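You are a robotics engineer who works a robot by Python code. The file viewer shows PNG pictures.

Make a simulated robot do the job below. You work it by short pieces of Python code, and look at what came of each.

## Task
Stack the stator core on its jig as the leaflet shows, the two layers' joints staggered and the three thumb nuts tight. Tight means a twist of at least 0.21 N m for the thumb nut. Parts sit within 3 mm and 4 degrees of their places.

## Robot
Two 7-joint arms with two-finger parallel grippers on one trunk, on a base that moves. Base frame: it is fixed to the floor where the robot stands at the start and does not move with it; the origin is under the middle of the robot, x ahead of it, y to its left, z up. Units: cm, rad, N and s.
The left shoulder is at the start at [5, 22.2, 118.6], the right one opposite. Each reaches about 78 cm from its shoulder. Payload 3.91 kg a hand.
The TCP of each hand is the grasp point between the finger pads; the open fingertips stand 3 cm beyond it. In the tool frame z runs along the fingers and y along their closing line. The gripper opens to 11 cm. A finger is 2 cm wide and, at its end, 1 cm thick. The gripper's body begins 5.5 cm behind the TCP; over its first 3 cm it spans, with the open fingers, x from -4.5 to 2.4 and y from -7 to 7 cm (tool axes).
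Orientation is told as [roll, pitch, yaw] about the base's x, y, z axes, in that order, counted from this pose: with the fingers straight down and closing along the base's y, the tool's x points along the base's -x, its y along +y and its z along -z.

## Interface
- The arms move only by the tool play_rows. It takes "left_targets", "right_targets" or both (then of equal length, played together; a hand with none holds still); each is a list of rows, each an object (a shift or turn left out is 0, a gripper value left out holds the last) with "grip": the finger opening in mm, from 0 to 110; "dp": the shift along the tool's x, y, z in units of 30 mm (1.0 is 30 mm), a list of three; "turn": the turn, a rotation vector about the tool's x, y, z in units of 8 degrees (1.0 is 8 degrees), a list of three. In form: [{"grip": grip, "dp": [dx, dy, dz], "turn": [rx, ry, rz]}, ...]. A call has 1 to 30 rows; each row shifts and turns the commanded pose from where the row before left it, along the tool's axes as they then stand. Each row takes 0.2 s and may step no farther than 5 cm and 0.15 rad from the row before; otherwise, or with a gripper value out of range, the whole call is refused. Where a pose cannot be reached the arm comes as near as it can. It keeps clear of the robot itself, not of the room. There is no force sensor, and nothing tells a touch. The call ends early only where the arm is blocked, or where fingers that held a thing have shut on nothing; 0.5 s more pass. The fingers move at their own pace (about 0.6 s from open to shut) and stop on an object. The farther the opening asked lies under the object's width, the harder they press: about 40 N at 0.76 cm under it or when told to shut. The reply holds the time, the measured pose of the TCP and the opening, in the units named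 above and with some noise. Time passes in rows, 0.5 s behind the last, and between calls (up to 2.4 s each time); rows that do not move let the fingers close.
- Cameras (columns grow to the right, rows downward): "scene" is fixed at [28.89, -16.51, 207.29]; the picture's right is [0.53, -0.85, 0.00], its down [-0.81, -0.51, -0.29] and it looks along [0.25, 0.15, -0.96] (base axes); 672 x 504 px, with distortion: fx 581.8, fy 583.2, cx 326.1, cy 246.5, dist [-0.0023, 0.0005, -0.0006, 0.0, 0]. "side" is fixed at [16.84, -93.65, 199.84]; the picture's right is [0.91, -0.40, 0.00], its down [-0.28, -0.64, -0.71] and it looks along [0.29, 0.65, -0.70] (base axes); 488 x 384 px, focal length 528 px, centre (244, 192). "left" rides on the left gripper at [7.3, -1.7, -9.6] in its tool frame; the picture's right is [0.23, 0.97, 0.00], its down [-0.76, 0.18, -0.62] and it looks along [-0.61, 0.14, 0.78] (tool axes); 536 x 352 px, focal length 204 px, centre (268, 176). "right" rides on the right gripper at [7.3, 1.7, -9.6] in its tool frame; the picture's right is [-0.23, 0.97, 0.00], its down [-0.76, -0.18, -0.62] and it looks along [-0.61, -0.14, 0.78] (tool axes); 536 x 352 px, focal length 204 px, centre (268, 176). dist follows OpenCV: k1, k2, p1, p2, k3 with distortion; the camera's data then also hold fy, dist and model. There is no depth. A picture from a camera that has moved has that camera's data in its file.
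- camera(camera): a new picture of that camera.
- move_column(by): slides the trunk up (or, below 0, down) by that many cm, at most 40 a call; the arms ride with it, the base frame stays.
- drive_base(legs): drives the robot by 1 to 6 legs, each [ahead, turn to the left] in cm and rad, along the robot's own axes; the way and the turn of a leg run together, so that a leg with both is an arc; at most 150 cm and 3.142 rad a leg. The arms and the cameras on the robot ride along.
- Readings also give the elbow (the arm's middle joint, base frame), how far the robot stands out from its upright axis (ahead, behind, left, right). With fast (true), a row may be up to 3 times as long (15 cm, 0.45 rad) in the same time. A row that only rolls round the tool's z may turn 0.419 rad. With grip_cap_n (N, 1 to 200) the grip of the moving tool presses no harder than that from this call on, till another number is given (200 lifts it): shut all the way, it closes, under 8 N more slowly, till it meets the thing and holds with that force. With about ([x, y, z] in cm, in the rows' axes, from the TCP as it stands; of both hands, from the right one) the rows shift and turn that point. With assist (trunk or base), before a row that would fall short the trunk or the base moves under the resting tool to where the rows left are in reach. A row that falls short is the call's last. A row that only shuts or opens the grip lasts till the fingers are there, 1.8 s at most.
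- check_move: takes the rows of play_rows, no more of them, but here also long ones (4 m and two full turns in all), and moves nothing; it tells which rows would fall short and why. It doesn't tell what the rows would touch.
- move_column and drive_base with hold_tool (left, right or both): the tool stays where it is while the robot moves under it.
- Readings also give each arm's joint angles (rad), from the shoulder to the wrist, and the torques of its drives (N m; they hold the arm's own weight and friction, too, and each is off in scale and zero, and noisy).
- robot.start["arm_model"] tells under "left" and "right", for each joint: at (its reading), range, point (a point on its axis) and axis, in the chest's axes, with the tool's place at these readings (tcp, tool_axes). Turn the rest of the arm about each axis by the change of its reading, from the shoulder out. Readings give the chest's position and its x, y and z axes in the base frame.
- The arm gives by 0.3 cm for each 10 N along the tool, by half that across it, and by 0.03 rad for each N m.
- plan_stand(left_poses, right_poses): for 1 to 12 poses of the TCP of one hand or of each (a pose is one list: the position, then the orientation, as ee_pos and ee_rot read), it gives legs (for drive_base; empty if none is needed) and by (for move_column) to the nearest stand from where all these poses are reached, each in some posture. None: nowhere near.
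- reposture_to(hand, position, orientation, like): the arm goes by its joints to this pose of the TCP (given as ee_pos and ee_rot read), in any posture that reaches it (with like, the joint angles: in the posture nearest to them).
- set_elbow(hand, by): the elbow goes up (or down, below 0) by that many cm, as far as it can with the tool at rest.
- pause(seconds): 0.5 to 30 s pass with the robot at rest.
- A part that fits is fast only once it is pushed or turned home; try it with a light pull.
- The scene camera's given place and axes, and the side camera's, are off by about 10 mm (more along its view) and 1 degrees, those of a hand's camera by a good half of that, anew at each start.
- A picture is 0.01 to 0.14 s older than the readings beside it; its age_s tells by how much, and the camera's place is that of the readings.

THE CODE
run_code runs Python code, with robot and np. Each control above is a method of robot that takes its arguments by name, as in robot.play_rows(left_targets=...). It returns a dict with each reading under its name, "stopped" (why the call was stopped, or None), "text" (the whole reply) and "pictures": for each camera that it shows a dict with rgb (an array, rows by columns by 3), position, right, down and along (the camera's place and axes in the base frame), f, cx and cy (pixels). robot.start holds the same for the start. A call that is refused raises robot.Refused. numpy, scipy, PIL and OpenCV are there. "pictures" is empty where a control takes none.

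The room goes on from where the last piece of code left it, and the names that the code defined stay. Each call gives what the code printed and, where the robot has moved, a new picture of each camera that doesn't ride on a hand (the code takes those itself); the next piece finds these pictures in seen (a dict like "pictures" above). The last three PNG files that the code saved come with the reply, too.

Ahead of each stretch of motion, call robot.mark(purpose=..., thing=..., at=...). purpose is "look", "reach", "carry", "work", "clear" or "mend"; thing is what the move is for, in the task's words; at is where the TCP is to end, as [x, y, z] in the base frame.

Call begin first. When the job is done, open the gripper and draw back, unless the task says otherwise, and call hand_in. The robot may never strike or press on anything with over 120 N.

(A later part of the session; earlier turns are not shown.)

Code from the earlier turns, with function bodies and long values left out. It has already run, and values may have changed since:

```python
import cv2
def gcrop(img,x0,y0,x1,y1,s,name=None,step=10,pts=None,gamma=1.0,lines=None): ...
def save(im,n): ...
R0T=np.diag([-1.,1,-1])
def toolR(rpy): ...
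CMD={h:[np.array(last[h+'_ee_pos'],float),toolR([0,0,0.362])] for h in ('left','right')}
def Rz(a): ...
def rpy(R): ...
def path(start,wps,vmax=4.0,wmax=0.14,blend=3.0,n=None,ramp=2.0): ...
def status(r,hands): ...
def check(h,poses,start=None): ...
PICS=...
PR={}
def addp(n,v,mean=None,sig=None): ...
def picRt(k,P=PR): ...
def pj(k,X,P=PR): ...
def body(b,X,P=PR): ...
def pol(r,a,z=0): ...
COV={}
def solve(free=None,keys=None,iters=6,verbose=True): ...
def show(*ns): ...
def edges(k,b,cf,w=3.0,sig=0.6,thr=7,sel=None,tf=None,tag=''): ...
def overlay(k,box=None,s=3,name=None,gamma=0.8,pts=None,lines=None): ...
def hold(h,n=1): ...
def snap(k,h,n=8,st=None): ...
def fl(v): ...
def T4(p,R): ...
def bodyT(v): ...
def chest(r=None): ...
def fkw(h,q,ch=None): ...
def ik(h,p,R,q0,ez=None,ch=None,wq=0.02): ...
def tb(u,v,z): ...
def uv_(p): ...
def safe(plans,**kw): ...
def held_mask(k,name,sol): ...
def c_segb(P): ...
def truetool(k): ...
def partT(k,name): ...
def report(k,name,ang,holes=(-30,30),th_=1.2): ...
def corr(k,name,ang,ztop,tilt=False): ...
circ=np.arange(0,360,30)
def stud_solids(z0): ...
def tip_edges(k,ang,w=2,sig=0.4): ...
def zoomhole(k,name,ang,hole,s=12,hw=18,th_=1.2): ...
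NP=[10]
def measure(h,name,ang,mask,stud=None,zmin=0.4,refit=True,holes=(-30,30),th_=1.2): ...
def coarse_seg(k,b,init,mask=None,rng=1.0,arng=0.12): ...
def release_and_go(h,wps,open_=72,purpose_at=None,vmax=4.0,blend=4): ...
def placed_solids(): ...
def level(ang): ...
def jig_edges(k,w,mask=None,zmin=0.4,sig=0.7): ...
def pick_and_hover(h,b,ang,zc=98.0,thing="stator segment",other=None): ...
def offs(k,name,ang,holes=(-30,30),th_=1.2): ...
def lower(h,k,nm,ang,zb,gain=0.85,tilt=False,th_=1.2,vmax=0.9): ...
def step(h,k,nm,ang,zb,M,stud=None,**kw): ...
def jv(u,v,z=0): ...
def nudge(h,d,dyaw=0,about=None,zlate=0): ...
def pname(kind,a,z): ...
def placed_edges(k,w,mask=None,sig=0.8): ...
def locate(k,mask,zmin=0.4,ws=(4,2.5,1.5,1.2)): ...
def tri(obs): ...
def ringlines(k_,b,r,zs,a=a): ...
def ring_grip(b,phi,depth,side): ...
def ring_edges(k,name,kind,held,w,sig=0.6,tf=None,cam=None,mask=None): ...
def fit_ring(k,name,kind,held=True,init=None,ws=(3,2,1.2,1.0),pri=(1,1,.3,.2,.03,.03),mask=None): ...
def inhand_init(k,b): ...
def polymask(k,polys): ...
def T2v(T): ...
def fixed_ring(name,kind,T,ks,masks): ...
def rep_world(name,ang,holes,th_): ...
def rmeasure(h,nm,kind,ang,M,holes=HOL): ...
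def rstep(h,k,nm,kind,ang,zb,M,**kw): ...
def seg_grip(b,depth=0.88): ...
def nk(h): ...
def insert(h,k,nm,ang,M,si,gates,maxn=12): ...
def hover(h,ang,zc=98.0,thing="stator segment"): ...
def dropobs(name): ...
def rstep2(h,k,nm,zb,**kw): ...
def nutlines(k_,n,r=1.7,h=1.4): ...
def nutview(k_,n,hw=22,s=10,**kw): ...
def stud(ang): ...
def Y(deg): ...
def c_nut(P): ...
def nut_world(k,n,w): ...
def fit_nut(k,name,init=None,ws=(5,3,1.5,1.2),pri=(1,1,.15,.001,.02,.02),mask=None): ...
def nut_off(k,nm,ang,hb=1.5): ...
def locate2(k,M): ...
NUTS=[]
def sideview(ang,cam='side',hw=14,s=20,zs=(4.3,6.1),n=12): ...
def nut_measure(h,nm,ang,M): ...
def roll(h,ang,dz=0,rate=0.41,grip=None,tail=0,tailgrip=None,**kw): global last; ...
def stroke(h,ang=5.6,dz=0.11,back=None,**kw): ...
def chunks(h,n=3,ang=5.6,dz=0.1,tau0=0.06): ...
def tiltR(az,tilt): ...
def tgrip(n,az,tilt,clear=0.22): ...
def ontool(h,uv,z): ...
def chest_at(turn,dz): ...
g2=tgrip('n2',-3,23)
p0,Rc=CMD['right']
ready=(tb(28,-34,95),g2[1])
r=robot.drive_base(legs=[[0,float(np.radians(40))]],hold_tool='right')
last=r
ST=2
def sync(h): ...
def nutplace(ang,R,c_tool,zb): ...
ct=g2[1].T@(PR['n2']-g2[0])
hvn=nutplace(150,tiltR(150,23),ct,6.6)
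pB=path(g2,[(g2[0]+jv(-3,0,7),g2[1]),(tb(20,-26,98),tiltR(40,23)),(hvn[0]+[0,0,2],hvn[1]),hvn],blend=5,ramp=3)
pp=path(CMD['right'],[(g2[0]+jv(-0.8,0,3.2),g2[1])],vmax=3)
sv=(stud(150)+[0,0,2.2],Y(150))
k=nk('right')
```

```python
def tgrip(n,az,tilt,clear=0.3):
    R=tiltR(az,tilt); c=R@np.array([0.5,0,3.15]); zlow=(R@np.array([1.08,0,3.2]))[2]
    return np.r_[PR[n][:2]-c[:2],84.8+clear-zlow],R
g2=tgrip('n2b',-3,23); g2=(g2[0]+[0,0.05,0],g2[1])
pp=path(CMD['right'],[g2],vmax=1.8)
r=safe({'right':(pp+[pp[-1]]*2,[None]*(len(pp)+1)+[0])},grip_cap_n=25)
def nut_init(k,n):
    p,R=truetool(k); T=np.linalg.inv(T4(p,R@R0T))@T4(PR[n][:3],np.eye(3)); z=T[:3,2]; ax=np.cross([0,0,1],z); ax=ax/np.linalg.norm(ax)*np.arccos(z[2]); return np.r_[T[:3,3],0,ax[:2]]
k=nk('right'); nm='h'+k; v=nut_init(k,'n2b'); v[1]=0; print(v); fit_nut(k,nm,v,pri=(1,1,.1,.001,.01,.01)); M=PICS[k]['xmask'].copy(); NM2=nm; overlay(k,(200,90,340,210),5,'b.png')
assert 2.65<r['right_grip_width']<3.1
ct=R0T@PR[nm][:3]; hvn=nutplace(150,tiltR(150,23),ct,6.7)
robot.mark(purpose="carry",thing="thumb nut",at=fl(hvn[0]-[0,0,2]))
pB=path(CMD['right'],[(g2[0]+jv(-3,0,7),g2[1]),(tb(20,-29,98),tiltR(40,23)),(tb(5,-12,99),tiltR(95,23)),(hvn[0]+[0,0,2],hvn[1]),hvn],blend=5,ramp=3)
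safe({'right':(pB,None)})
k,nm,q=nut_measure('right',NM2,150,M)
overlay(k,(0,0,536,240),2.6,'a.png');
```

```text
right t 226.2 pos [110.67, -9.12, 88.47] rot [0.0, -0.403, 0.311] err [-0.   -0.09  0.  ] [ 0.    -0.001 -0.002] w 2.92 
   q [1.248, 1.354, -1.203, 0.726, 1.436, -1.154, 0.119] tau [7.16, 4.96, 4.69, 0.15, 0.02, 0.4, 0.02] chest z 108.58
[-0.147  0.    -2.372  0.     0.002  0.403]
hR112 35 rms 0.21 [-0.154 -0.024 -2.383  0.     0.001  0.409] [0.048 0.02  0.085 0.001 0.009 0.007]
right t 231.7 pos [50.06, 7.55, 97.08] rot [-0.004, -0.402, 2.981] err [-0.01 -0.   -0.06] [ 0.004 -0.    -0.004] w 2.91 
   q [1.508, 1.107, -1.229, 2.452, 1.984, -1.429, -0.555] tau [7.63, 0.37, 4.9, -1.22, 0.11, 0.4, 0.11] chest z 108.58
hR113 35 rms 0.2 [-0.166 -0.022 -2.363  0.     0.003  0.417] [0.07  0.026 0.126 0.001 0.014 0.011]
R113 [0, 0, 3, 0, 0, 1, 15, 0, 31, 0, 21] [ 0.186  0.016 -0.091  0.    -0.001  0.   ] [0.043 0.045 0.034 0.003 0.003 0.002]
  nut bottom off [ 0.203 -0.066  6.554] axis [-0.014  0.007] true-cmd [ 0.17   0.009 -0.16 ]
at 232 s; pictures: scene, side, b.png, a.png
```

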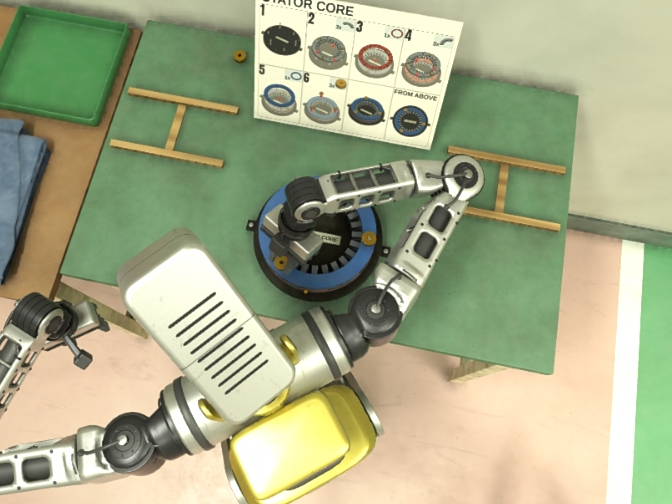

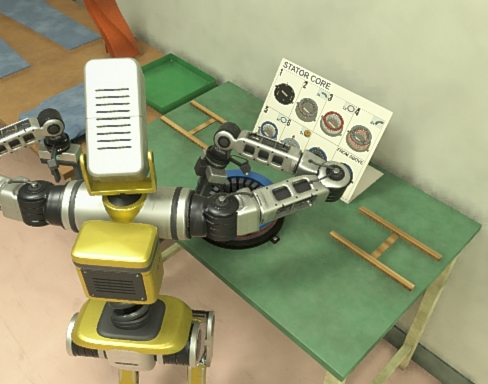

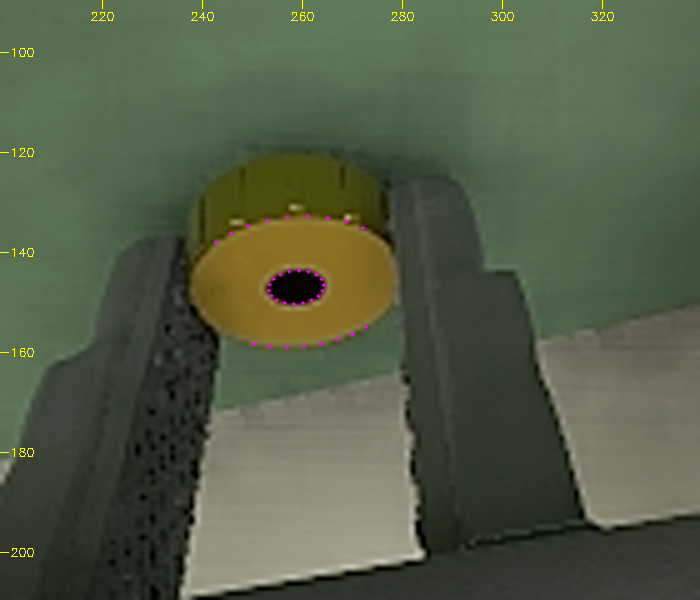

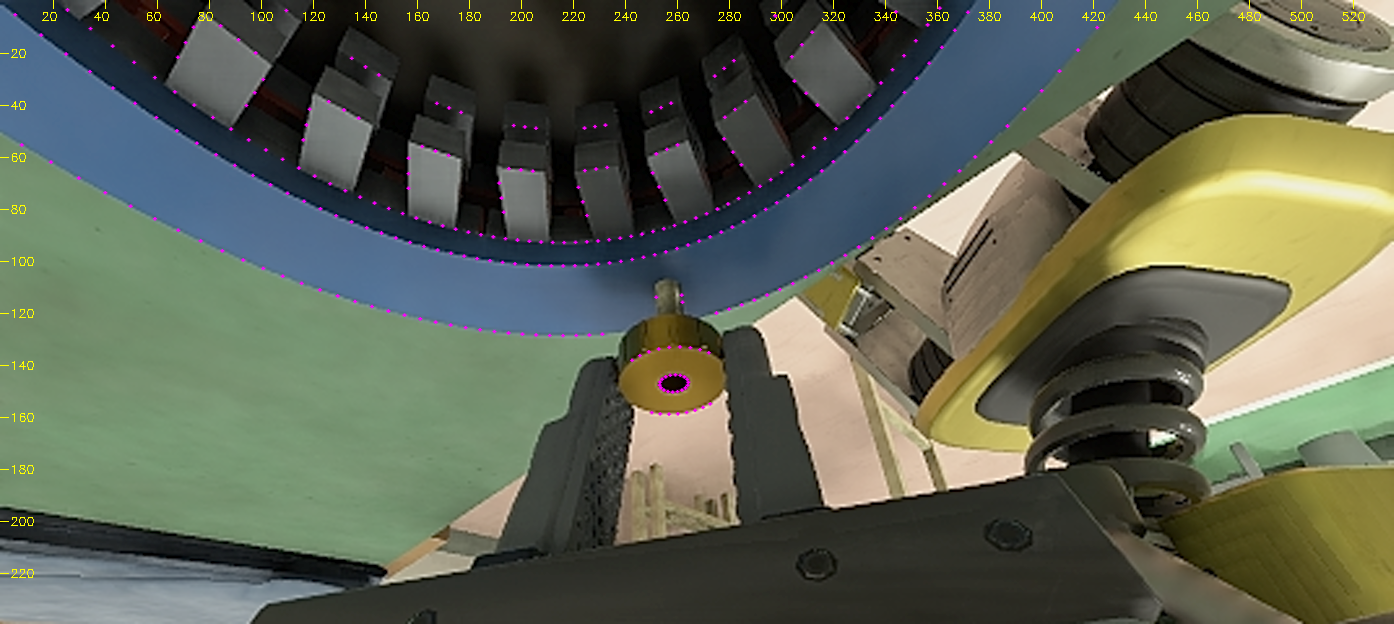

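```python
def nut_two_views(k,nm,ang,cam='scene'):
    ks='V%d'%NP[0]; NP[0]+=1; snap(ks,cam,16); n='w'+ks; addp(n,partT(k,nm)[:3,3],None,[1,1,.3])
    for w in(2,1.2,1.0):
        nut_world(k,n,w)
        cam_=picRt(ks)[1]-PR[n]
        edges(ks,n,c_nut,w=w,tf=lambda X,P:pj(ks,X+P[n],P),sig=0.4,sel=lambda X,uv:(np.linalg.norm(X,axis=1)<1)|(X[:,:2]@cam_[:2]<0.2*np.linalg.norm(cam_[:2])))
        solve([n],verbose=False)
    q=(np.linalg.inv(bodyT(PR['jig']))@np.r_[PR[n],1])[:3]-pol(PR['Rp'][0],ang)[0]; print('two views: top',q,COV[n])
    c=pj(ks,PR[n][None])[0].round().astype(int); overlay(ks,(c[0]-15,c[1]-15,c[0]+15,c[1]+15),20,'a.png'); dropobs(n); return q
q2=nut_two_views(k,nm,150); nut_off(k,NM2,150,hb=0); nut_off(k,NM2,150)
```

```text
two views: top [ 0.171 -0.046  8.044] [0.019 0.014 0.018]
  nut bottom off [ 0.167 -0.044  8.04 ] axis [-0.008  0.002] true-cmd [ 0.17   0.009 -0.16 ]
  nut bottom off [ 0.178 -0.046  6.54 ] axis [-0.008  0.002] true-cmd [ 0.17   0.009 -0.16 ]
at 232 s; pictures: a.png
```

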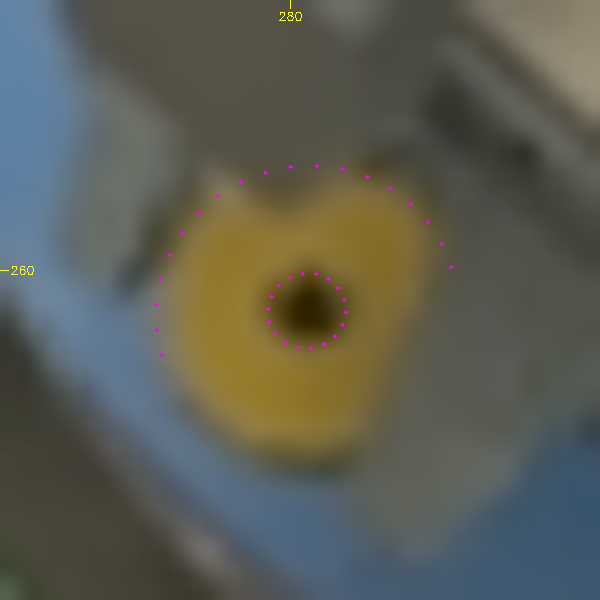

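```python
def nut_lower(h,q,zb,gain=0.9):
    p,R=CMD[h]; d=jv(-gain*q[0],-gain*q[1],0); first=(p+d-[0,0,0.1],R)
    return safe({h:([first]+path(first,[(p+d+[0,0,zb-q[2]],R)],vmax=0.45,ramp=1.2),None)})
q=nut_off(k,NM2,150); nut_lower('right',q,5.8)
k,nm,q=nut_measure('right',NM2,150,M)
if q[2]<5.98 and abs(PR[nm][5]-PR[NM2][5])<0.03:
    q=nut_off(k,NM2,150); nut_lower('right',q,4.7,0.6); k,nm,q=nut_measure('right',NM2,150,M)
overlay(k,(200,90,340,190),7,'a.png');
```

```text
nut bottom off [ 0.178 -0.046  6.54 ] axis [-0.008  0.002] true-cmd [ 0.17   0.009 -0.16 ]
right t 232.9 pos [50.05, 7.56, 96.18] rot [-0.004, -0.402, 2.98] err [ 0.14  0.03 -0.22] [ 0.004 -0.    -0.005] w 2.91 
   q [1.491, 1.108, -1.241, 2.463, 1.958, -1.415, -0.553] tau [6.89, 0.11, 4.85, -0.94, 0.19, 0.34, 0.09] chest z 108.58
hR115 35 rms 0.2 [-0.169 -0.022 -2.358  0.     0.003  0.417] [0.07  0.026 0.126 0.001 0.014 0.011]
R115 [0, 0, 0, 0, 0, 2, 14, 0, 32, 0, 22] [ 0.079 -0.043  0.108  0.    -0.     0.   ] [0.04  0.043 0.032 0.003 0.003 0.002]
  nut bottom off [ 0.044 -0.066  5.886] axis [-0.014  0.007] true-cmd [ 0.182 -0.03  -0.092]
  nut bottom off [ 0.014 -0.045  5.869] axis [-0.007  0.001] true-cmd [ 0.182 -0.03  -0.092]
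right t 234.3 pos [49.97, 7.54, 95.29] rot [-0.005, -0.401, 2.984] err [ 0.08 -0.02  0.06] [ 0.004 -0.001 -0.001] w 2.91 
   q [1.463, 1.112, -1.258, 2.47, 1.92, -1.398, -0.56] tau [6.82, 0.99, 4.54, -0.89, 0.09, 0.43, 0.13] chest z 108.58
hR116 35 rms 0.23 [-0.171 -0.022 -2.355  0.     0.001  0.416] [0.07  0.026 0.126 0.001 0.014 0.011]
R116 [0, 0, 0, 0, 0, 3, 16, 0, 33, 0, 24] [ 0.11  -0.059 -0.042 -0.001 -0.    -0.001] [0.037 0.04  0.03  0.003 0.003 0.001]
  nut bottom off [ 0.016 -0.04   4.822] axis [-0.014  0.006] true-cmd [ 0.16  -0.038  0.011]
at 234 s; pictures: scene, side, a.png
```

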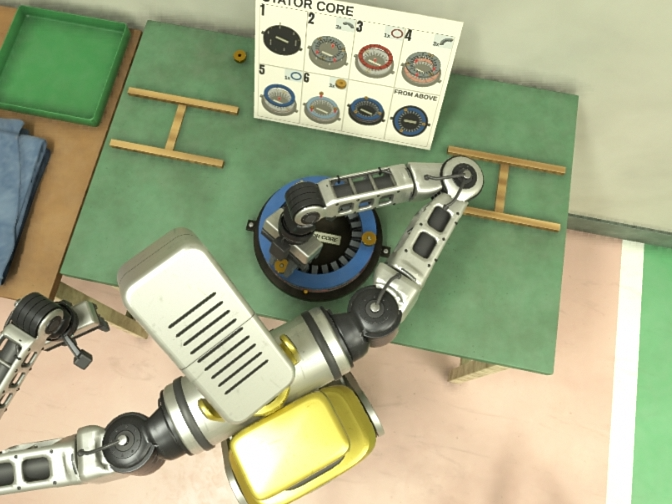

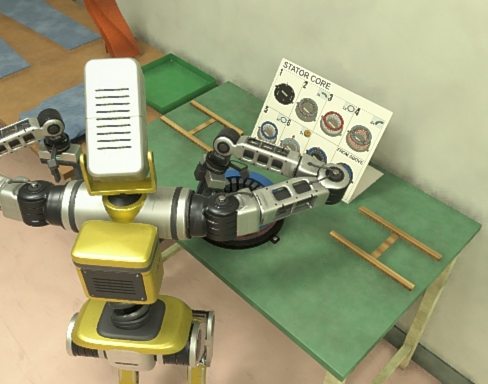

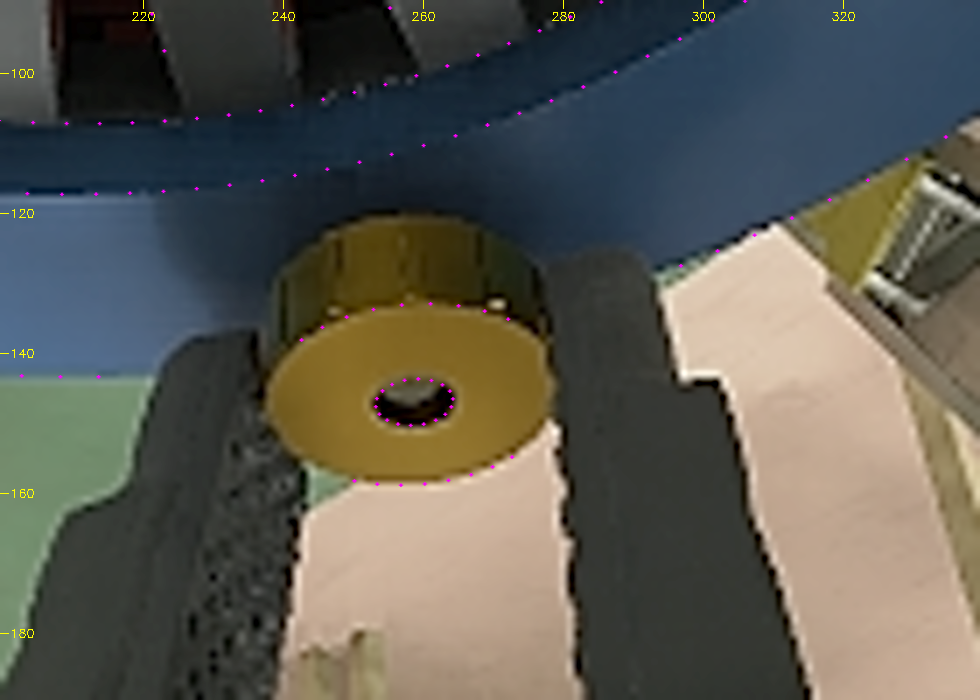

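```python
def upright(h,ang,off,yaw):
    tgt=(body('jig',pol(PR['Rp'][0],ang,8.34))[0]-off,Y(yaw))
    pp=path(CMD[h],[tgt],ramp=1.2)
    return safe({h:(hold(h)+pp,[44]+[None]*len(pp))})
robot.mark(purpose="work",thing="thumb nut",at=fl(stud(150)+[0,0,1.8]))
r=upright('right',150,np.array([0.16,-0.04,-0.05]),175); print(r["right joints allow a turn about the tool's z of"] if "right joints allow a turn about the tool's z of" in r else r['text'])
back=r['right_joint angles'][6]+2.8
roll('right',-back,tailgrip=0,grip_cap_n=25)
k,nm,q=nut_measure('right','hR94',150,held_mask(k,'hR94',[np.vstack([pol(1.6,circ,0),pol(1.6,circ,-1.2)])])); M=PICS[k]['xmask'].copy()
M=held_mask(k,'hR94',[np.vstack([pol(1.6,circ,0),pol(1.6,circ,-1.2)])])
gcrop(PICS[k]['rgb'],225,110,295,180,7,'a.png',gamma=.7);
```

```text
right t 236.5 pos [49.23, 7.69, 95.13] rot [0.0, 0.003, -2.871] err [ 0.09 -0.05  0.05] [ 0.001 -0.003 -0.007] w 4.42 
   q [1.62, 0.763, -1.356, 2.485, 1.789, -1.695, -0.614] tau [8.8, 0.42, 4.63, -1.46, 0.06, 0.06, 0.02] chest z 108.55
[3.665, -2.443]
right t 239.2 pos [49.23, 7.7, 95.18] rot [0.003, 0.001, -0.676] err [ 0.09 -0.04  0.1 ] [ 0.003 -0.001  0.002] w 2.82 
   q [1.484, 0.735, -1.223, 2.487, 1.759, -1.799, -2.786] tau [8.43, 0.36, 4.82, -1.0, -0.04, 0.03, 0.06] chest z 108.62
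hR117 33 rms 0.41 [ 0.024  0.013 -2.108 -0.    -0.002  0.021] [0.06  0.022 0.103 0.001 0.017 0.015]
R117 [11, 13, 8, 0, 12, 0, 0, 2, 20, 0, 52] [ 0.033  0.03  -0.051  0.001 -0.001  0.   ] [0.042 0.051 0.036 0.002 0.002 0.001]
  nut bottom off [-0.013  0.077  4.815] axis [ 0.009 -0.02 ] true-cmd [0.114 0.001 0.032]
at 239 s; pictures: scene, side, a.png
```

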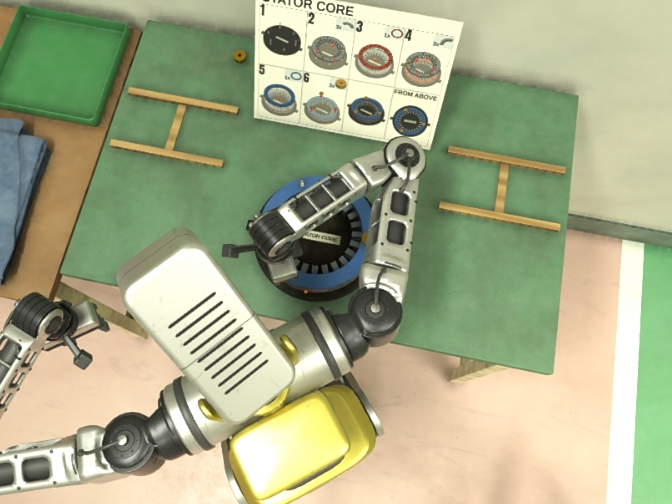

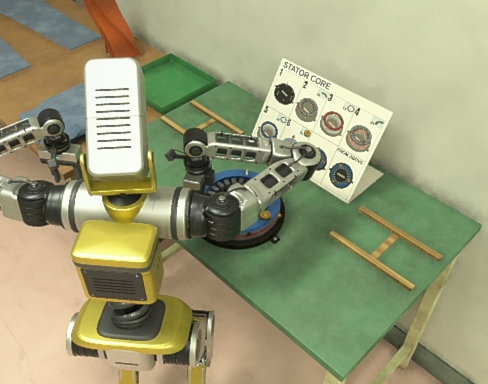

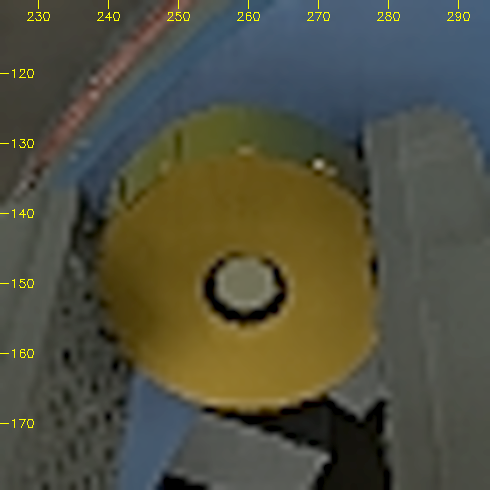

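```python
robot.mark(purpose="work",thing="thumb nut",at=fl(CMD['right'][0]-[0,0,0.6]))
print(CMD['right'][0])
r=roll('right',5.6,dz=0.15)
k,nm,q=nut_measure('right','hR94',150,M)
```

```text
[49.139  7.741 95.078]
right t 242.6 pos [49.38, 7.78, 95.12] rot [0.0, 0.0, 0.0] err [0.24 0.04 0.19] [-0.     0.    -0.005] w 2.71 
   q [1.845, 0.785, -1.585, 2.489, 1.831, -1.527, 2.754] tau [7.96, -0.54, 4.16, -1.16, 0.07, 0.29, 0.09] chest z 108.64
hR118 33 rms 0.49 [ 0.009 -0.076 -2.18   0.     0.01   0.01 ] [0.06  0.024 0.105 0.001 0.018 0.016]
R118 [15, 3, 0, 3, 10, 0, 0, 0, 0, 0, 0] [-0.002  0.184 -0.098 -0.     0.     0.005] [0.056 0.072 0.052 0.002 0.003 0.002]
  nut bottom off [0.125 0.191 4.577] axis [ 0.006 -0.013] true-cmd [0.215 0.245 0.016]
at 243 s; pictures: scene, side
```

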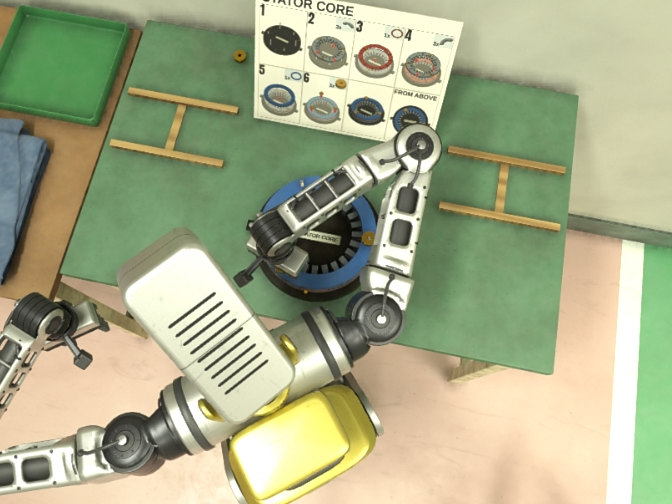

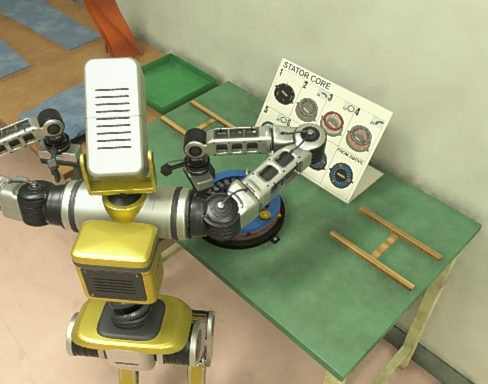

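```python
print(last['right_elbow'],uv_(np.array(last['right_elbow'])))
r=stroke('right',dz=0.11)
k,nm,q=nut_measure('right','hR94',150,M)
print(last['right_elbow'],uv_(np.array(last['right_elbow'])))
from PIL import Image
Image.fromarray(PICS[k]['rgb']).resize((1072,704),Image.LANCZOS).save('a.png')
```

```text
[75.38, -4.61, 114.75] [ 10.447 -15.314 114.75 ]
right t 247.6 pos [49.34, 7.83, 95.08] rot [0.0, -0.002, -0.68] err [0.2  0.09 0.15] [-0.001 -0.002 -0.002] w 2.73 
   q [1.48, 0.735, -1.223, 2.485, 1.759, -1.799, -2.784] tau [8.52, 0.47, 4.84, -1.04, -0.06, -0.01, 0.06] chest z 108.45
right t 251.0 pos [49.19, 7.75, 94.87] rot [-0.002, 0.003, 0.002] err [0.05 0.01 0.05] [-0.002  0.003 -0.003] w 2.73 
   q [1.836, 0.785, -1.581, 2.487, 1.829, -1.527, 2.752] tau [9.0, -0.68, 4.32, -1.91, -0.35, -0.32, 0.13] chest z 108.66
hR119 33 rms 0.47 [ 0.105  0.01  -2.223  0.     0.001  0.007] [0.06  0.023 0.105 0.001 0.017 0.016]
R119 [15, 2, 0, 3, 12, 0, 0, 0, 2, 0, 0] [ 0.066  0.055 -0.057 -0.002  0.     0.005] [0.053 0.071 0.049 0.002 0.003 0.002]
  nut bottom off [0.084 0.071 4.38 ] axis [ 0.011 -0.002] true-cmd [ 0.132  0.054 -0.027]
[75.23, -4.8, 114.53] [ 10.239 -15.437 114.53 ]
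at 251 s; pictures: scene, side, a.png
```

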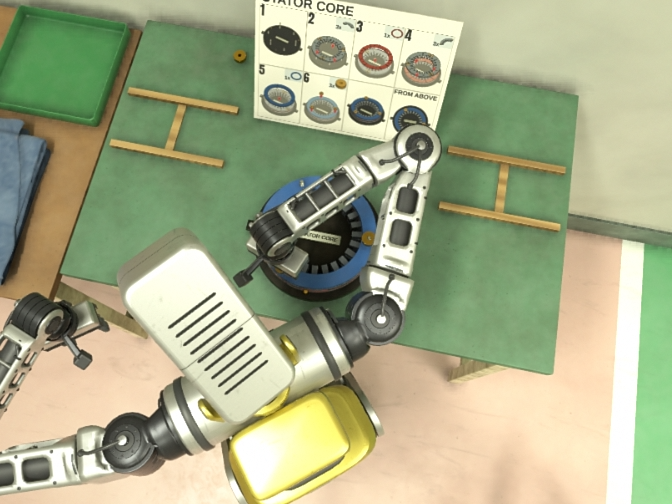

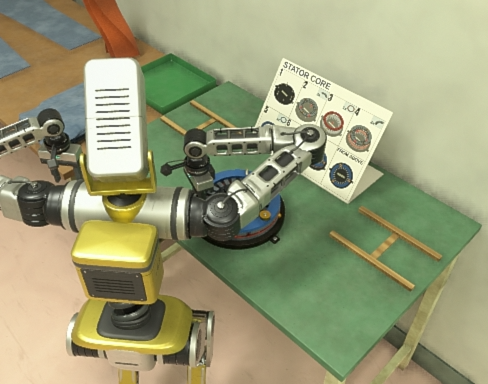

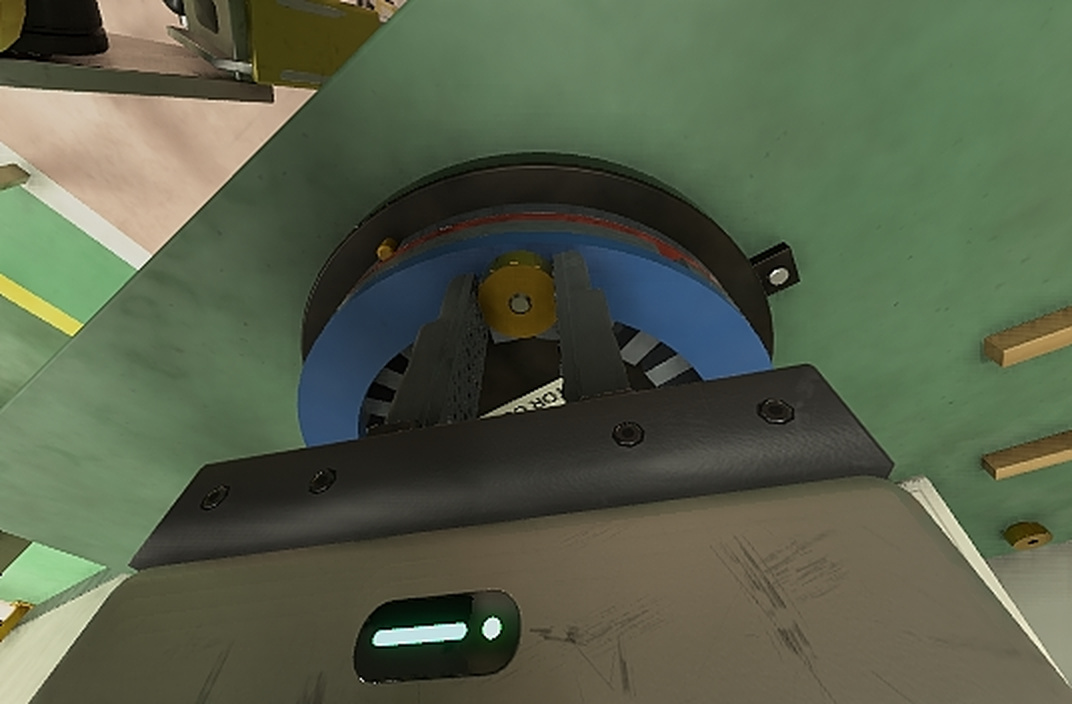

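```python
r=stroke('right',dz=0.13)
k,nm,q=nut_measure('right','hR94',150,M)
Image.fromarray(PICS[k]['rgb']).resize((1072,704),Image.LANCZOS).save('a.png')
```

```text
right t 255.6 pos [49.19, 7.78, 94.89] rot [0.0, -0.003, -0.68] err [0.05 0.04 0.07] [-0.002 -0.002 -0.002] w 2.86 
   q [1.484, 0.735, -1.234, 2.487, 1.756, -1.794, -2.786] tau [8.38, 0.42, 4.37, -0.49, 0.41, 0.17, 0.06] chest z 108.62
right t 259.0 pos [49.21, 7.71, 94.83] rot [-0.001, 0.002, 0.002] err [ 0.07 -0.03  0.14] [-0.001  0.002 -0.003] w 2.71 
   q [1.827, 0.787, -1.574, 2.487, 1.824, -1.532, 2.754] tau [8.33, -0.21, 3.98, -1.78, -0.45, -0.06, 0.13] chest z 108.61
hR120 33 rms 0.37 [ 0.074 -0.026 -2.166 -0.    -0.004  0.019] [0.06  0.023 0.105 0.001 0.017 0.015]
R120 [15, 2, 0, 3, 11, 0, 0, 0, 3, 0, 0] [ 0.016  0.162 -0.071 -0.     0.     0.005] [0.053 0.072 0.049 0.002 0.003 0.002]
  nut bottom off [0.093 0.167 4.361] axis [ 0.025 -0.002] true-cmd [0.159 0.189 0.026]
at 259 s; pictures: scene, side, a.png
```

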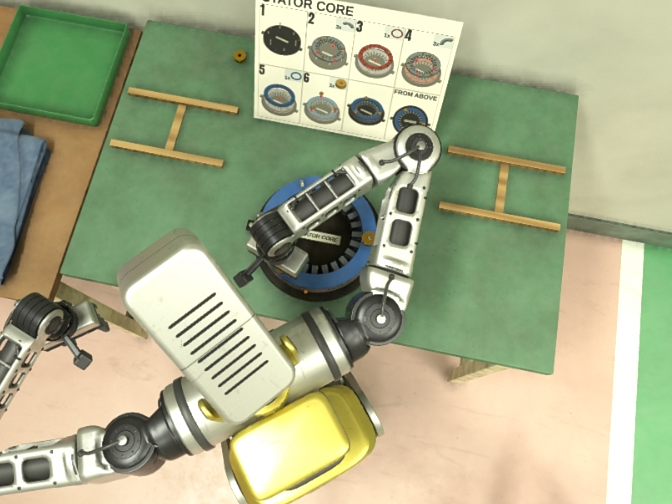

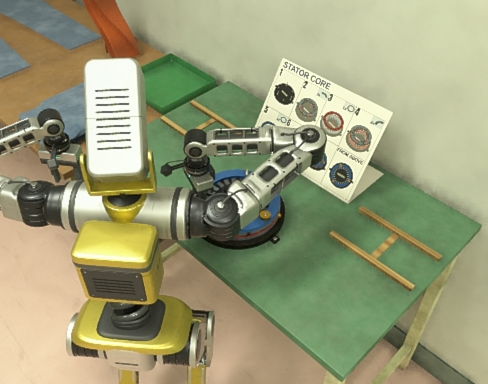

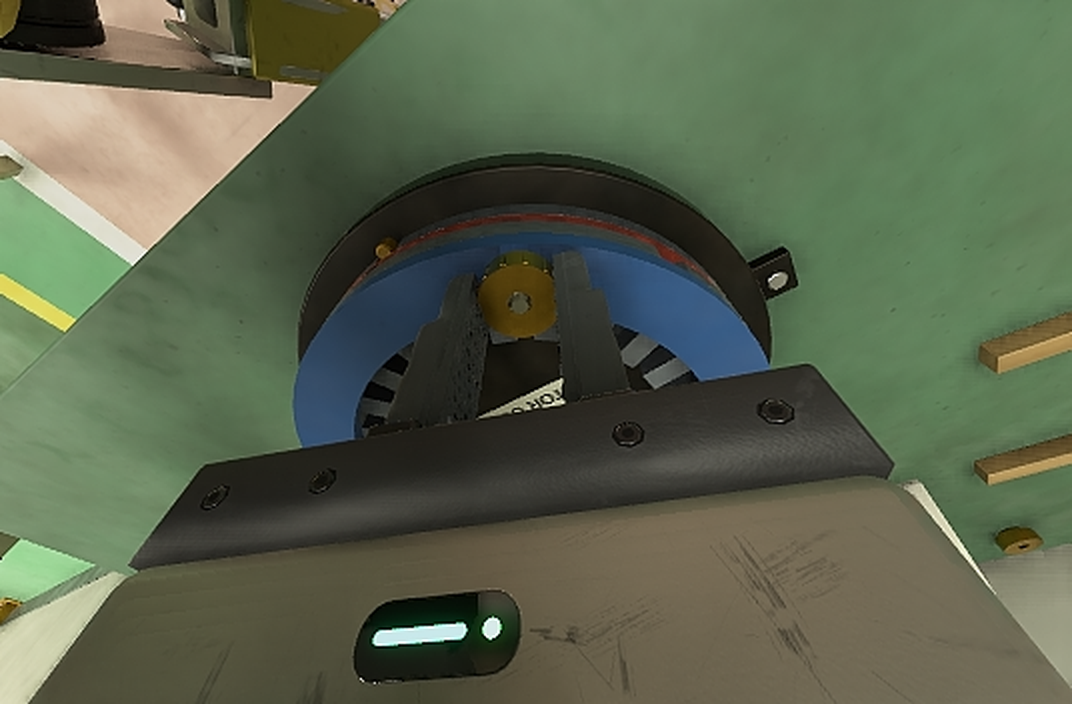

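```python
roll('right',-5.6,grip=42,tailgrip=0)
print(chunks('right',2,5.6,0.11,0.07))
k,nm,q=nut_measure('right','hR94',150,M)
Image.fromarray(PICS[k]['rgb']).resize((1072,704),Image.LANCZOS).save('a.png')
```

```text
right t 263.9 pos [49.29, 7.78, 94.68] rot [-0.003, -0.002, -0.683] err [ 0.15  0.04 -0.01] [-0.004  0.    -0.005] w 2.76 
   q [1.487, 0.742, -1.246, 2.485, 1.752, -1.782, -2.789] tau [8.55, 0.17, 4.76, -0.72, -0.02, 0.04, 0.04] chest z 108.63
right t 265.9 pos [49.33, 7.68, 94.63] rot [0.0, 0.002, 2.798] err [ 0.19 -0.06 -0.  ] [-0.001 -0.002 -0.007] w 2.72 
   q [1.634, 0.77, -1.395, 2.491, 1.775, -1.672, -0.005] tau [8.63, -0.75, 4.71, -1.02, 0.16, 0.88, 0.12] chest z 108.55
right t 267.8 pos [49.18, 7.76, 94.52] rot [-0.004, 0.001, 0.012] err [ 0.04  0.02 -0.06] [-0.004  0.001  0.007] w 2.72 
   q [1.819, 0.784, -1.576, 2.489, 1.817, -1.534, 2.747] tau [8.45, -0.2, 4.49, -1.25, 0.06, 0.08, 0.37] chest z 108.67
(5.6, True)
hR121 31 rms 0.38 [ 0.114 -0.028 -2.182 -0.     0.001  0.008] [0.06  0.023 0.104 0.001 0.017 0.015]
R121 [15, 2, 0, 3, 12, 0, 0, 0, 4, 0, 0] [ 0.08   0.128 -0.003 -0.001 -0.     0.007] [0.052 0.072 0.047 0.002 0.003 0.002]
  nut bottom off [0.152 0.108 4.133] axis [ 0.011 -0.   ] true-cmd [ 0.168  0.156 -0.075]
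at 268 s; pictures: scene, side, a.png
```

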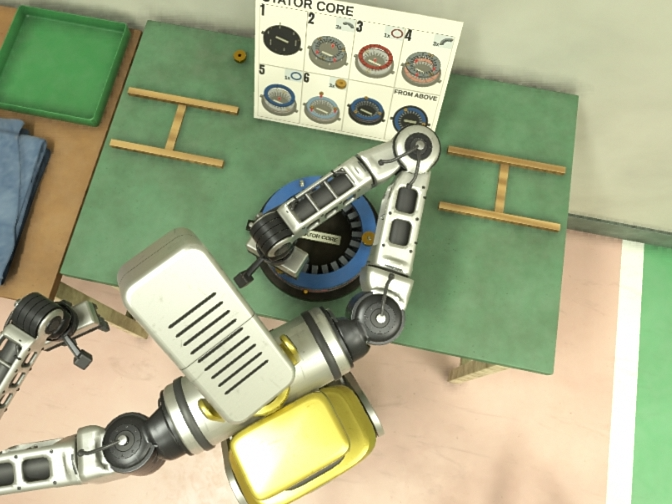

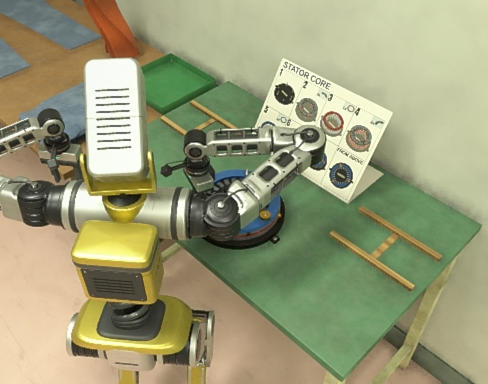

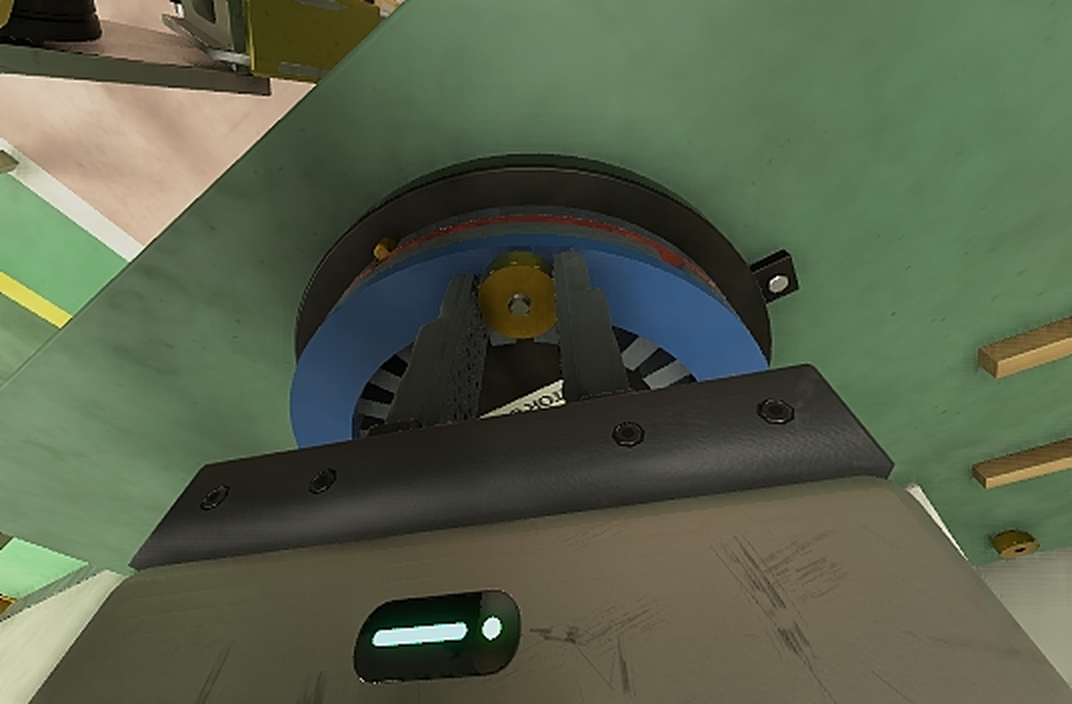

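```python
r=roll('right',0.15,grip_cap_n=25)
for i in range(4):
    rr=robot.camera(camera='right'); print(rr.get('right_joint torques'),rr.get('right_grip_width'), rr['t'] if 't' in rr else None)
```

```text
right t 268.3 pos [49.17, 7.76, 94.52] rot [-0.002, 0.004, -0.133] err [ 0.03  0.02 -0.06] [-0.001  0.004  0.012] w 2.7 
   q [1.826, 0.784, -1.583, 2.491, 1.817, -1.527, 2.892] tau [8.62, 0.07, 4.71, -1.31, 0.13, 0.04, 0.5] chest z 108.68
None None None
None None None
None None None
None None None
at 268 s; pictures: scene, side
```

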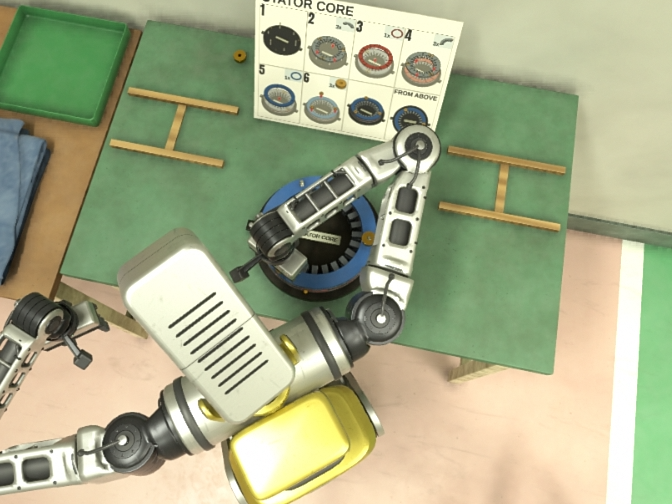

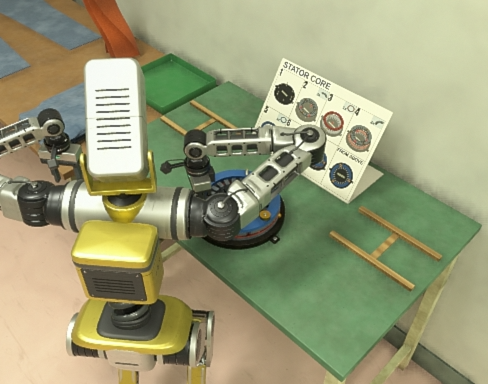

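```python
NUTS.append(np.vstack([pol(1.6,circ,4.3),pol(1.6,circ,5.8)])+pol(11,150))
print(PR['n1'],PR['jig'],ST)
print([k for k in PR if not (k[0] in 'hRL' and k[-1].isdigit())])
```

```text
[88.811 47.041 86.295] [60.155  5.965 86.688  0.365] 2
['cam_scene', 'cam_side', 'cam_left', 'cam_right', 'st0', 'arm_left', 'arm_right', 'n_L0', 'n_R0', 'n_L1', 'n_R1', 'n_L2', 'n_R2', 'jig', 'Rp', 'jd', 'sd', 'yd', 'SL1', 'SR1', 'red', 'blue', 'rd', 'bd', 'n1', 'n2', 'n3', 't1', 't2', 't3', 't4', 'fg', 'n_R3', 'n_R4', 'n_R5', 'th', 'pd', 'n_R6', 'n_R7', 'n_R8', 'n_R9', 'tipd', 'n_R10', 'n_R11', 'n_R12', 'n_R13', 'SR2', 'n_R14', 'n_R15', 'n_R16', 'n_R17', 'n_R18', 'n_R19', 'n_R20', 'n_R21', 'n_R22', 'n_R23', 'n_R24', 'SR3', 'n_R25', 'n_L26', 'SL1b', 'n_L27', 'n_L28', 'Pseg-120_13', 'Pseg120_13', 'n_L29', 'n_L30', 'n_L31', 'n_L32', 'n_L33', 'n_L34', 'n_L35', 'n_L36', 'rth', 'bth', 'n_L37', 'n_L38', 'n_L39', 'Pseg0_13', 'wred3', 'n_L40', 'n_L41', 'n_L42', 'n_L43', 'n_L44', 'n_L45', 'n_L46', 'n_L47', 'n_L48', 'n_L49', 'wred', 'SL2', 'n_L50', 'n_R51', 'n_R52', 'n_R53', 'n_R54', 'n_R55', 'n_R56', 'n_R57', 'n_R58', 'n_R59', 'n_R60', 'n_R61', 'n_R62', 'n_L63', 'n_L64', 'Pseg180_32', 'n_L65', 'n_L66', 'n_L67', 'n_L68', 'n_L69', 'n_L70', 'n_L71', 'SL3', 'n_L72', 'n_L73', 'n_L74', 'Pseg-60_33', 'n_L75', 'n_L76', 'n_L77', 'n_L78', 'n_L79', 'n_L80', 'n_L81', 'n_L82', 'n_R83', 'n_R84', 'n_L85', 'Pseg60_33', 'n_R86', 'wblue', 'n_L87', 'n_R88', 'n_R89', 'n_R90', 'n_R91', 'n_R92', 'nd', 'n_R93', 'n3b', 'n_R94', 'n_R95', 'n_V97', 'n_R98', 'n_R99', 'n_R100', 'n_R101', 'n_R102', 'n_R103', 'n_R104', 'n_R105', 'n_R106', 'n_R107', 'n_R108', 'n_R109', 'st2', 'n_R110', 'n_R111', 'n2b', 'n_R112', 'n_R113', 'wV114', 'n_R115', 'n_R116', 'n_R117', 'n_R118', 'n_R119', 'n_R120', 'n_R121']
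at 268 s; pictures: none, as the robot has not moved
```

```python
B=np.array(last['robot x, y, heading']); cc=np.array(last['chest position']); AA=np.array(last['chest axes']).T
print(B,cc,chest())
dturn=np.radians(-75)
ch2=(cc,Rz(dturn)@AA)
def aft(p,R=None,d=dturn):
    q=cc+Rz(d)@(np.array(p)-cc); return (q,Rz(d)@R) if R is not None else q
pg,Rg=tgrip('n1',-15,25); print('grip',pg,uv_(pg))
# where the left hand should stand after the turn
pa=tb(12,31,100.5); Ra=tiltR(-15,8)
p0,R0_=aft(pa,Ra,-dturn); print('left before turn',p0,uv_(p0),rpy(R0_))
pl=path(CMD['left'],[(p0,R0_)]); print(len(pl),check('left',pl))
q=np.array(last['left_joint angles'])
for p,R in pl: q,e=ik('left',p,R,q,ch=(cc,AA))
print(q.round(2),e)
def sim(q,poses,ch,every=2):
    for i,(p,R) in enumerate(poses):
        q,e=ik('left',p,R,q,ch=ch)
        if i%every==0 or i==len(poses)-1:
            pts=fkw('left',q,ch)[2]; print(uv_(p).round(1),q.round(2),round(e,2),'elbow',uv_(pts[3]).round(1),'wrist',uv_(pts[5]).round(1))
    return q
hov=(pg+[0,0,3]-Rg[:,2]*0,Rg)
p2=path((pa,Ra),[(tb(33,32.5,95.5),Rg),hov]); q=sim(q,p2,ch2)
q=sim(q,[(pg,Rg)],ch2)
for az in (-15,-30,0):
    Rp_=tiltR(az,25); tp=nutplace(30,Rp_,np.array([0.15,0,2.4]),6.7)
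    p3=path((pg,Rg),[(pg+[0,0,5],Rg),(tb(24,27,97.5),Rg),(tp[0]+[0,0,1],Rp_),tp]); print(az); q3=sim(q,p3,ch2,3)
# sweep
for cam in('scene','side'):
    k='V%d'%NP[0]; NP[0]+=1; snap(k,cam,4); im=np.ascontiguousarray(PICS[k]['rgb']).astype(np.uint8).copy()
    for d in np.linspace(0,dturn,16):
        for P_,col in((p0,(255,0,0)),(CMD['right'][0]+[0,0,6],(0,0,255))):
            uv=pj(k,aft(P_,None,d)[None])[0]; cv2.circle(im,tuple(uv.round().astype(int).tolist()),3,col,-1)
    save(im,cam+'_sw.png')
```

```text
[24.99  -7.22   1.059] [ 25.78  -7.64 108.68] (array([ 25.78,  -7.64, 108.68]), array([[ 0.49 , -0.872,  0.   ],
       [ 0.872,  0.49 ,  0.   ],
       [ 0.   ,  0.   ,  1.   ]]))
grip [87.937 46.951 88.457] [40.583 28.367 88.457]
left before turn [-10.536  37.826 100.5  ] [-54.659  54.997 100.5  ] [ 0.    -0.14   1.412]
10 every row is in reach
[ 1.51  2.08 -1.17  1.98  1.7  -1.74  0.27] 8.620758221585477e-07
[ 12.9  31.1 100.3] [ 1.51  2.06 -1.18  1.95  1.69 -1.72  0.26] 0.0 elbow [-14.5  44.1 110.2] wrist [ 10.1  31.8 119.1]
[19.5 31.5 98.7] [ 1.49  1.94 -1.24  1.76  1.6  -1.57  0.19] 0.0 elbow [-10.9  43.2 110. ] wrist [ 15.1  32.7 117.1]
[27.  32.1 96.9] [ 1.47  1.79 -1.3   1.51  1.55 -1.4   0.08] 0.0 elbow [ -6.6  41.5 109.6] wrist [ 20.7  33.8 114.8]
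[34.4 31.7 94.7] [ 1.45  1.59 -1.34  1.21  1.55 -1.24 -0.03] 0.0 elbow [ -1.7  38.3 109. ] wrist [ 26.7  33.7 112. ]
[39.8 28.8 91.9] [ 1.43  1.35 -1.35  0.9   1.54 -1.18 -0.12] 0.0 elbow [  3.3  33.3 107.9] wrist [ 32.1  30.9 109.1]
[40.6 28.4 91.5] [ 1.43  1.31 -1.35  0.84  1.55 -1.18 -0.14] 0.0 elbow [  4.   32.4 107.8] wrist [ 32.8  30.4 108.7]
[40.6 28.4 88.5] [ 1.35  1.3  -1.37  0.83  1.59 -1.1  -0.14] 0.0 elbow [  4.   32.3 107. ] wrist [ 32.8  30.4 105.7]
-15
[40.6 28.4 89.4] [ 1.38  1.31 -1.36  0.83  1.58 -1.12 -0.14] 0.0 elbow [  4.   32.4 107.2] wrist [ 32.8  30.4 106.6]
[34.  27.8 95.1] [ 1.46  1.57 -1.34  1.31  1.5  -1.26  0.1 ] 0.0 elbow [ -1.3  38.  108.9] wrist [ 26.3  29.9 112.3]
[23.5 25.9 97.5] [ 1.49  1.87 -1.31  1.84  1.5  -1.33  0.35] 0.0 elbow [ -8.8  42.4 109.8] wrist [ 15.8  28.  114.7]
[16.8 17.1 97.8] [ 1.49  1.83 -1.27  2.2   1.43 -1.42  0.74] 0.0 elbow [ -7.8  42.  109.7] wrist [  9.1  19.1 115. ]
[10.4  8.1 98.1] [ 1.52  1.58 -1.22  2.43  1.39 -1.61  1.19] 0.0 elbow [ -1.4  38.1 109.3] wrist [  2.6  10.1 115.3]
[ 8.7  5.7 97.1] [ 1.51  1.48 -1.23  2.48  1.36 -1.64  1.32] 0.0 elbow [  0.8  36.2 109. ] wrist [  0.9   7.8 114.3]
-30
[40.6 28.4 89.5] [ 1.38  1.31 -1.36  0.83  1.58 -1.12 -0.14] 0.0 elbow [  4.   32.4 107.2] wrist [ 32.8  30.4 106.7]
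[33.2 27.8 95.3] [ 1.46  1.6  -1.34  1.36  1.5  -1.26  0.12] 0.0 elbow [ -1.9  38.5 109. ] wrist [ 25.4  29.8 112.5]
[22.3 24.7 97.6] [ 1.49  1.88 -1.31  1.9   1.5  -1.33  0.37] 0.0 elbow [ -9.2  42.6 109.8] wrist [ 14.6  27.  114.8]
[15.3 15.  97.9] [ 1.5   1.82 -1.26  2.25  1.48 -1.4   0.65] 0.0 elbow [ -7.6  41.9 109.7] wrist [  7.9  18.2 115.1]
[ 8.9  6.1 98.1] [ 1.53  1.58 -1.22  2.46  1.45 -1.52  0.97] 0.0 elbow [ -1.5  38.1 109.3] wrist [  1.9  10.1 115.3]
[ 8.8  5.9 97.1] [ 1.51  1.58 -1.24  2.47  1.42 -1.49  0.98] 0.0 elbow [ -1.5  38.2 109.2] wrist [  1.8   9.9 114.3]
0
[40.6 28.4 89.4] [ 1.38  1.31 -1.36  0.83  1.58 -1.12 -0.14] 0.0 elbow [  4.   32.4 107.2] wrist [ 32.8  30.4 106.6]
[34.  27.8 95.1] [ 1.46  1.57 -1.34  1.32  1.5  -1.26  0.1 ] 0.0 elbow [ -1.3  38.  108.9] wrist [ 26.2  29.9 112.3]
[23.4 25.9 97.5] [ 1.49  1.87 -1.31  1.85  1.49 -1.33  0.37] 0.0 elbow [ -8.8  42.4 109.8] wrist [ 15.7  27.8 114.7]
[16.8 16.9 97.8] [ 1.49  1.8  -1.26  2.21  1.39 -1.47  0.9 ] 0.0 elbow [ -7.   41.6 109.7] wrist [  8.9  18.  115. ]
[10.3  7.9 98.1] [ 1.52  1.48 -1.22  2.43  1.35 -1.74  1.47] 0.0 elbow [  0.7  36.3 109.1] wrist [  2.3   8.1 115.3]
[ 8.6  5.5 97.1] [ 1.51  1.37 -1.24  2.46  1.33 -1.8   1.63] 0.0 elbow [  3.   33.7 108.8] wrist [  0.6   5.5 114.3]
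at 268 s; pictures: scene, side, scene_sw.png, side_sw.png
```

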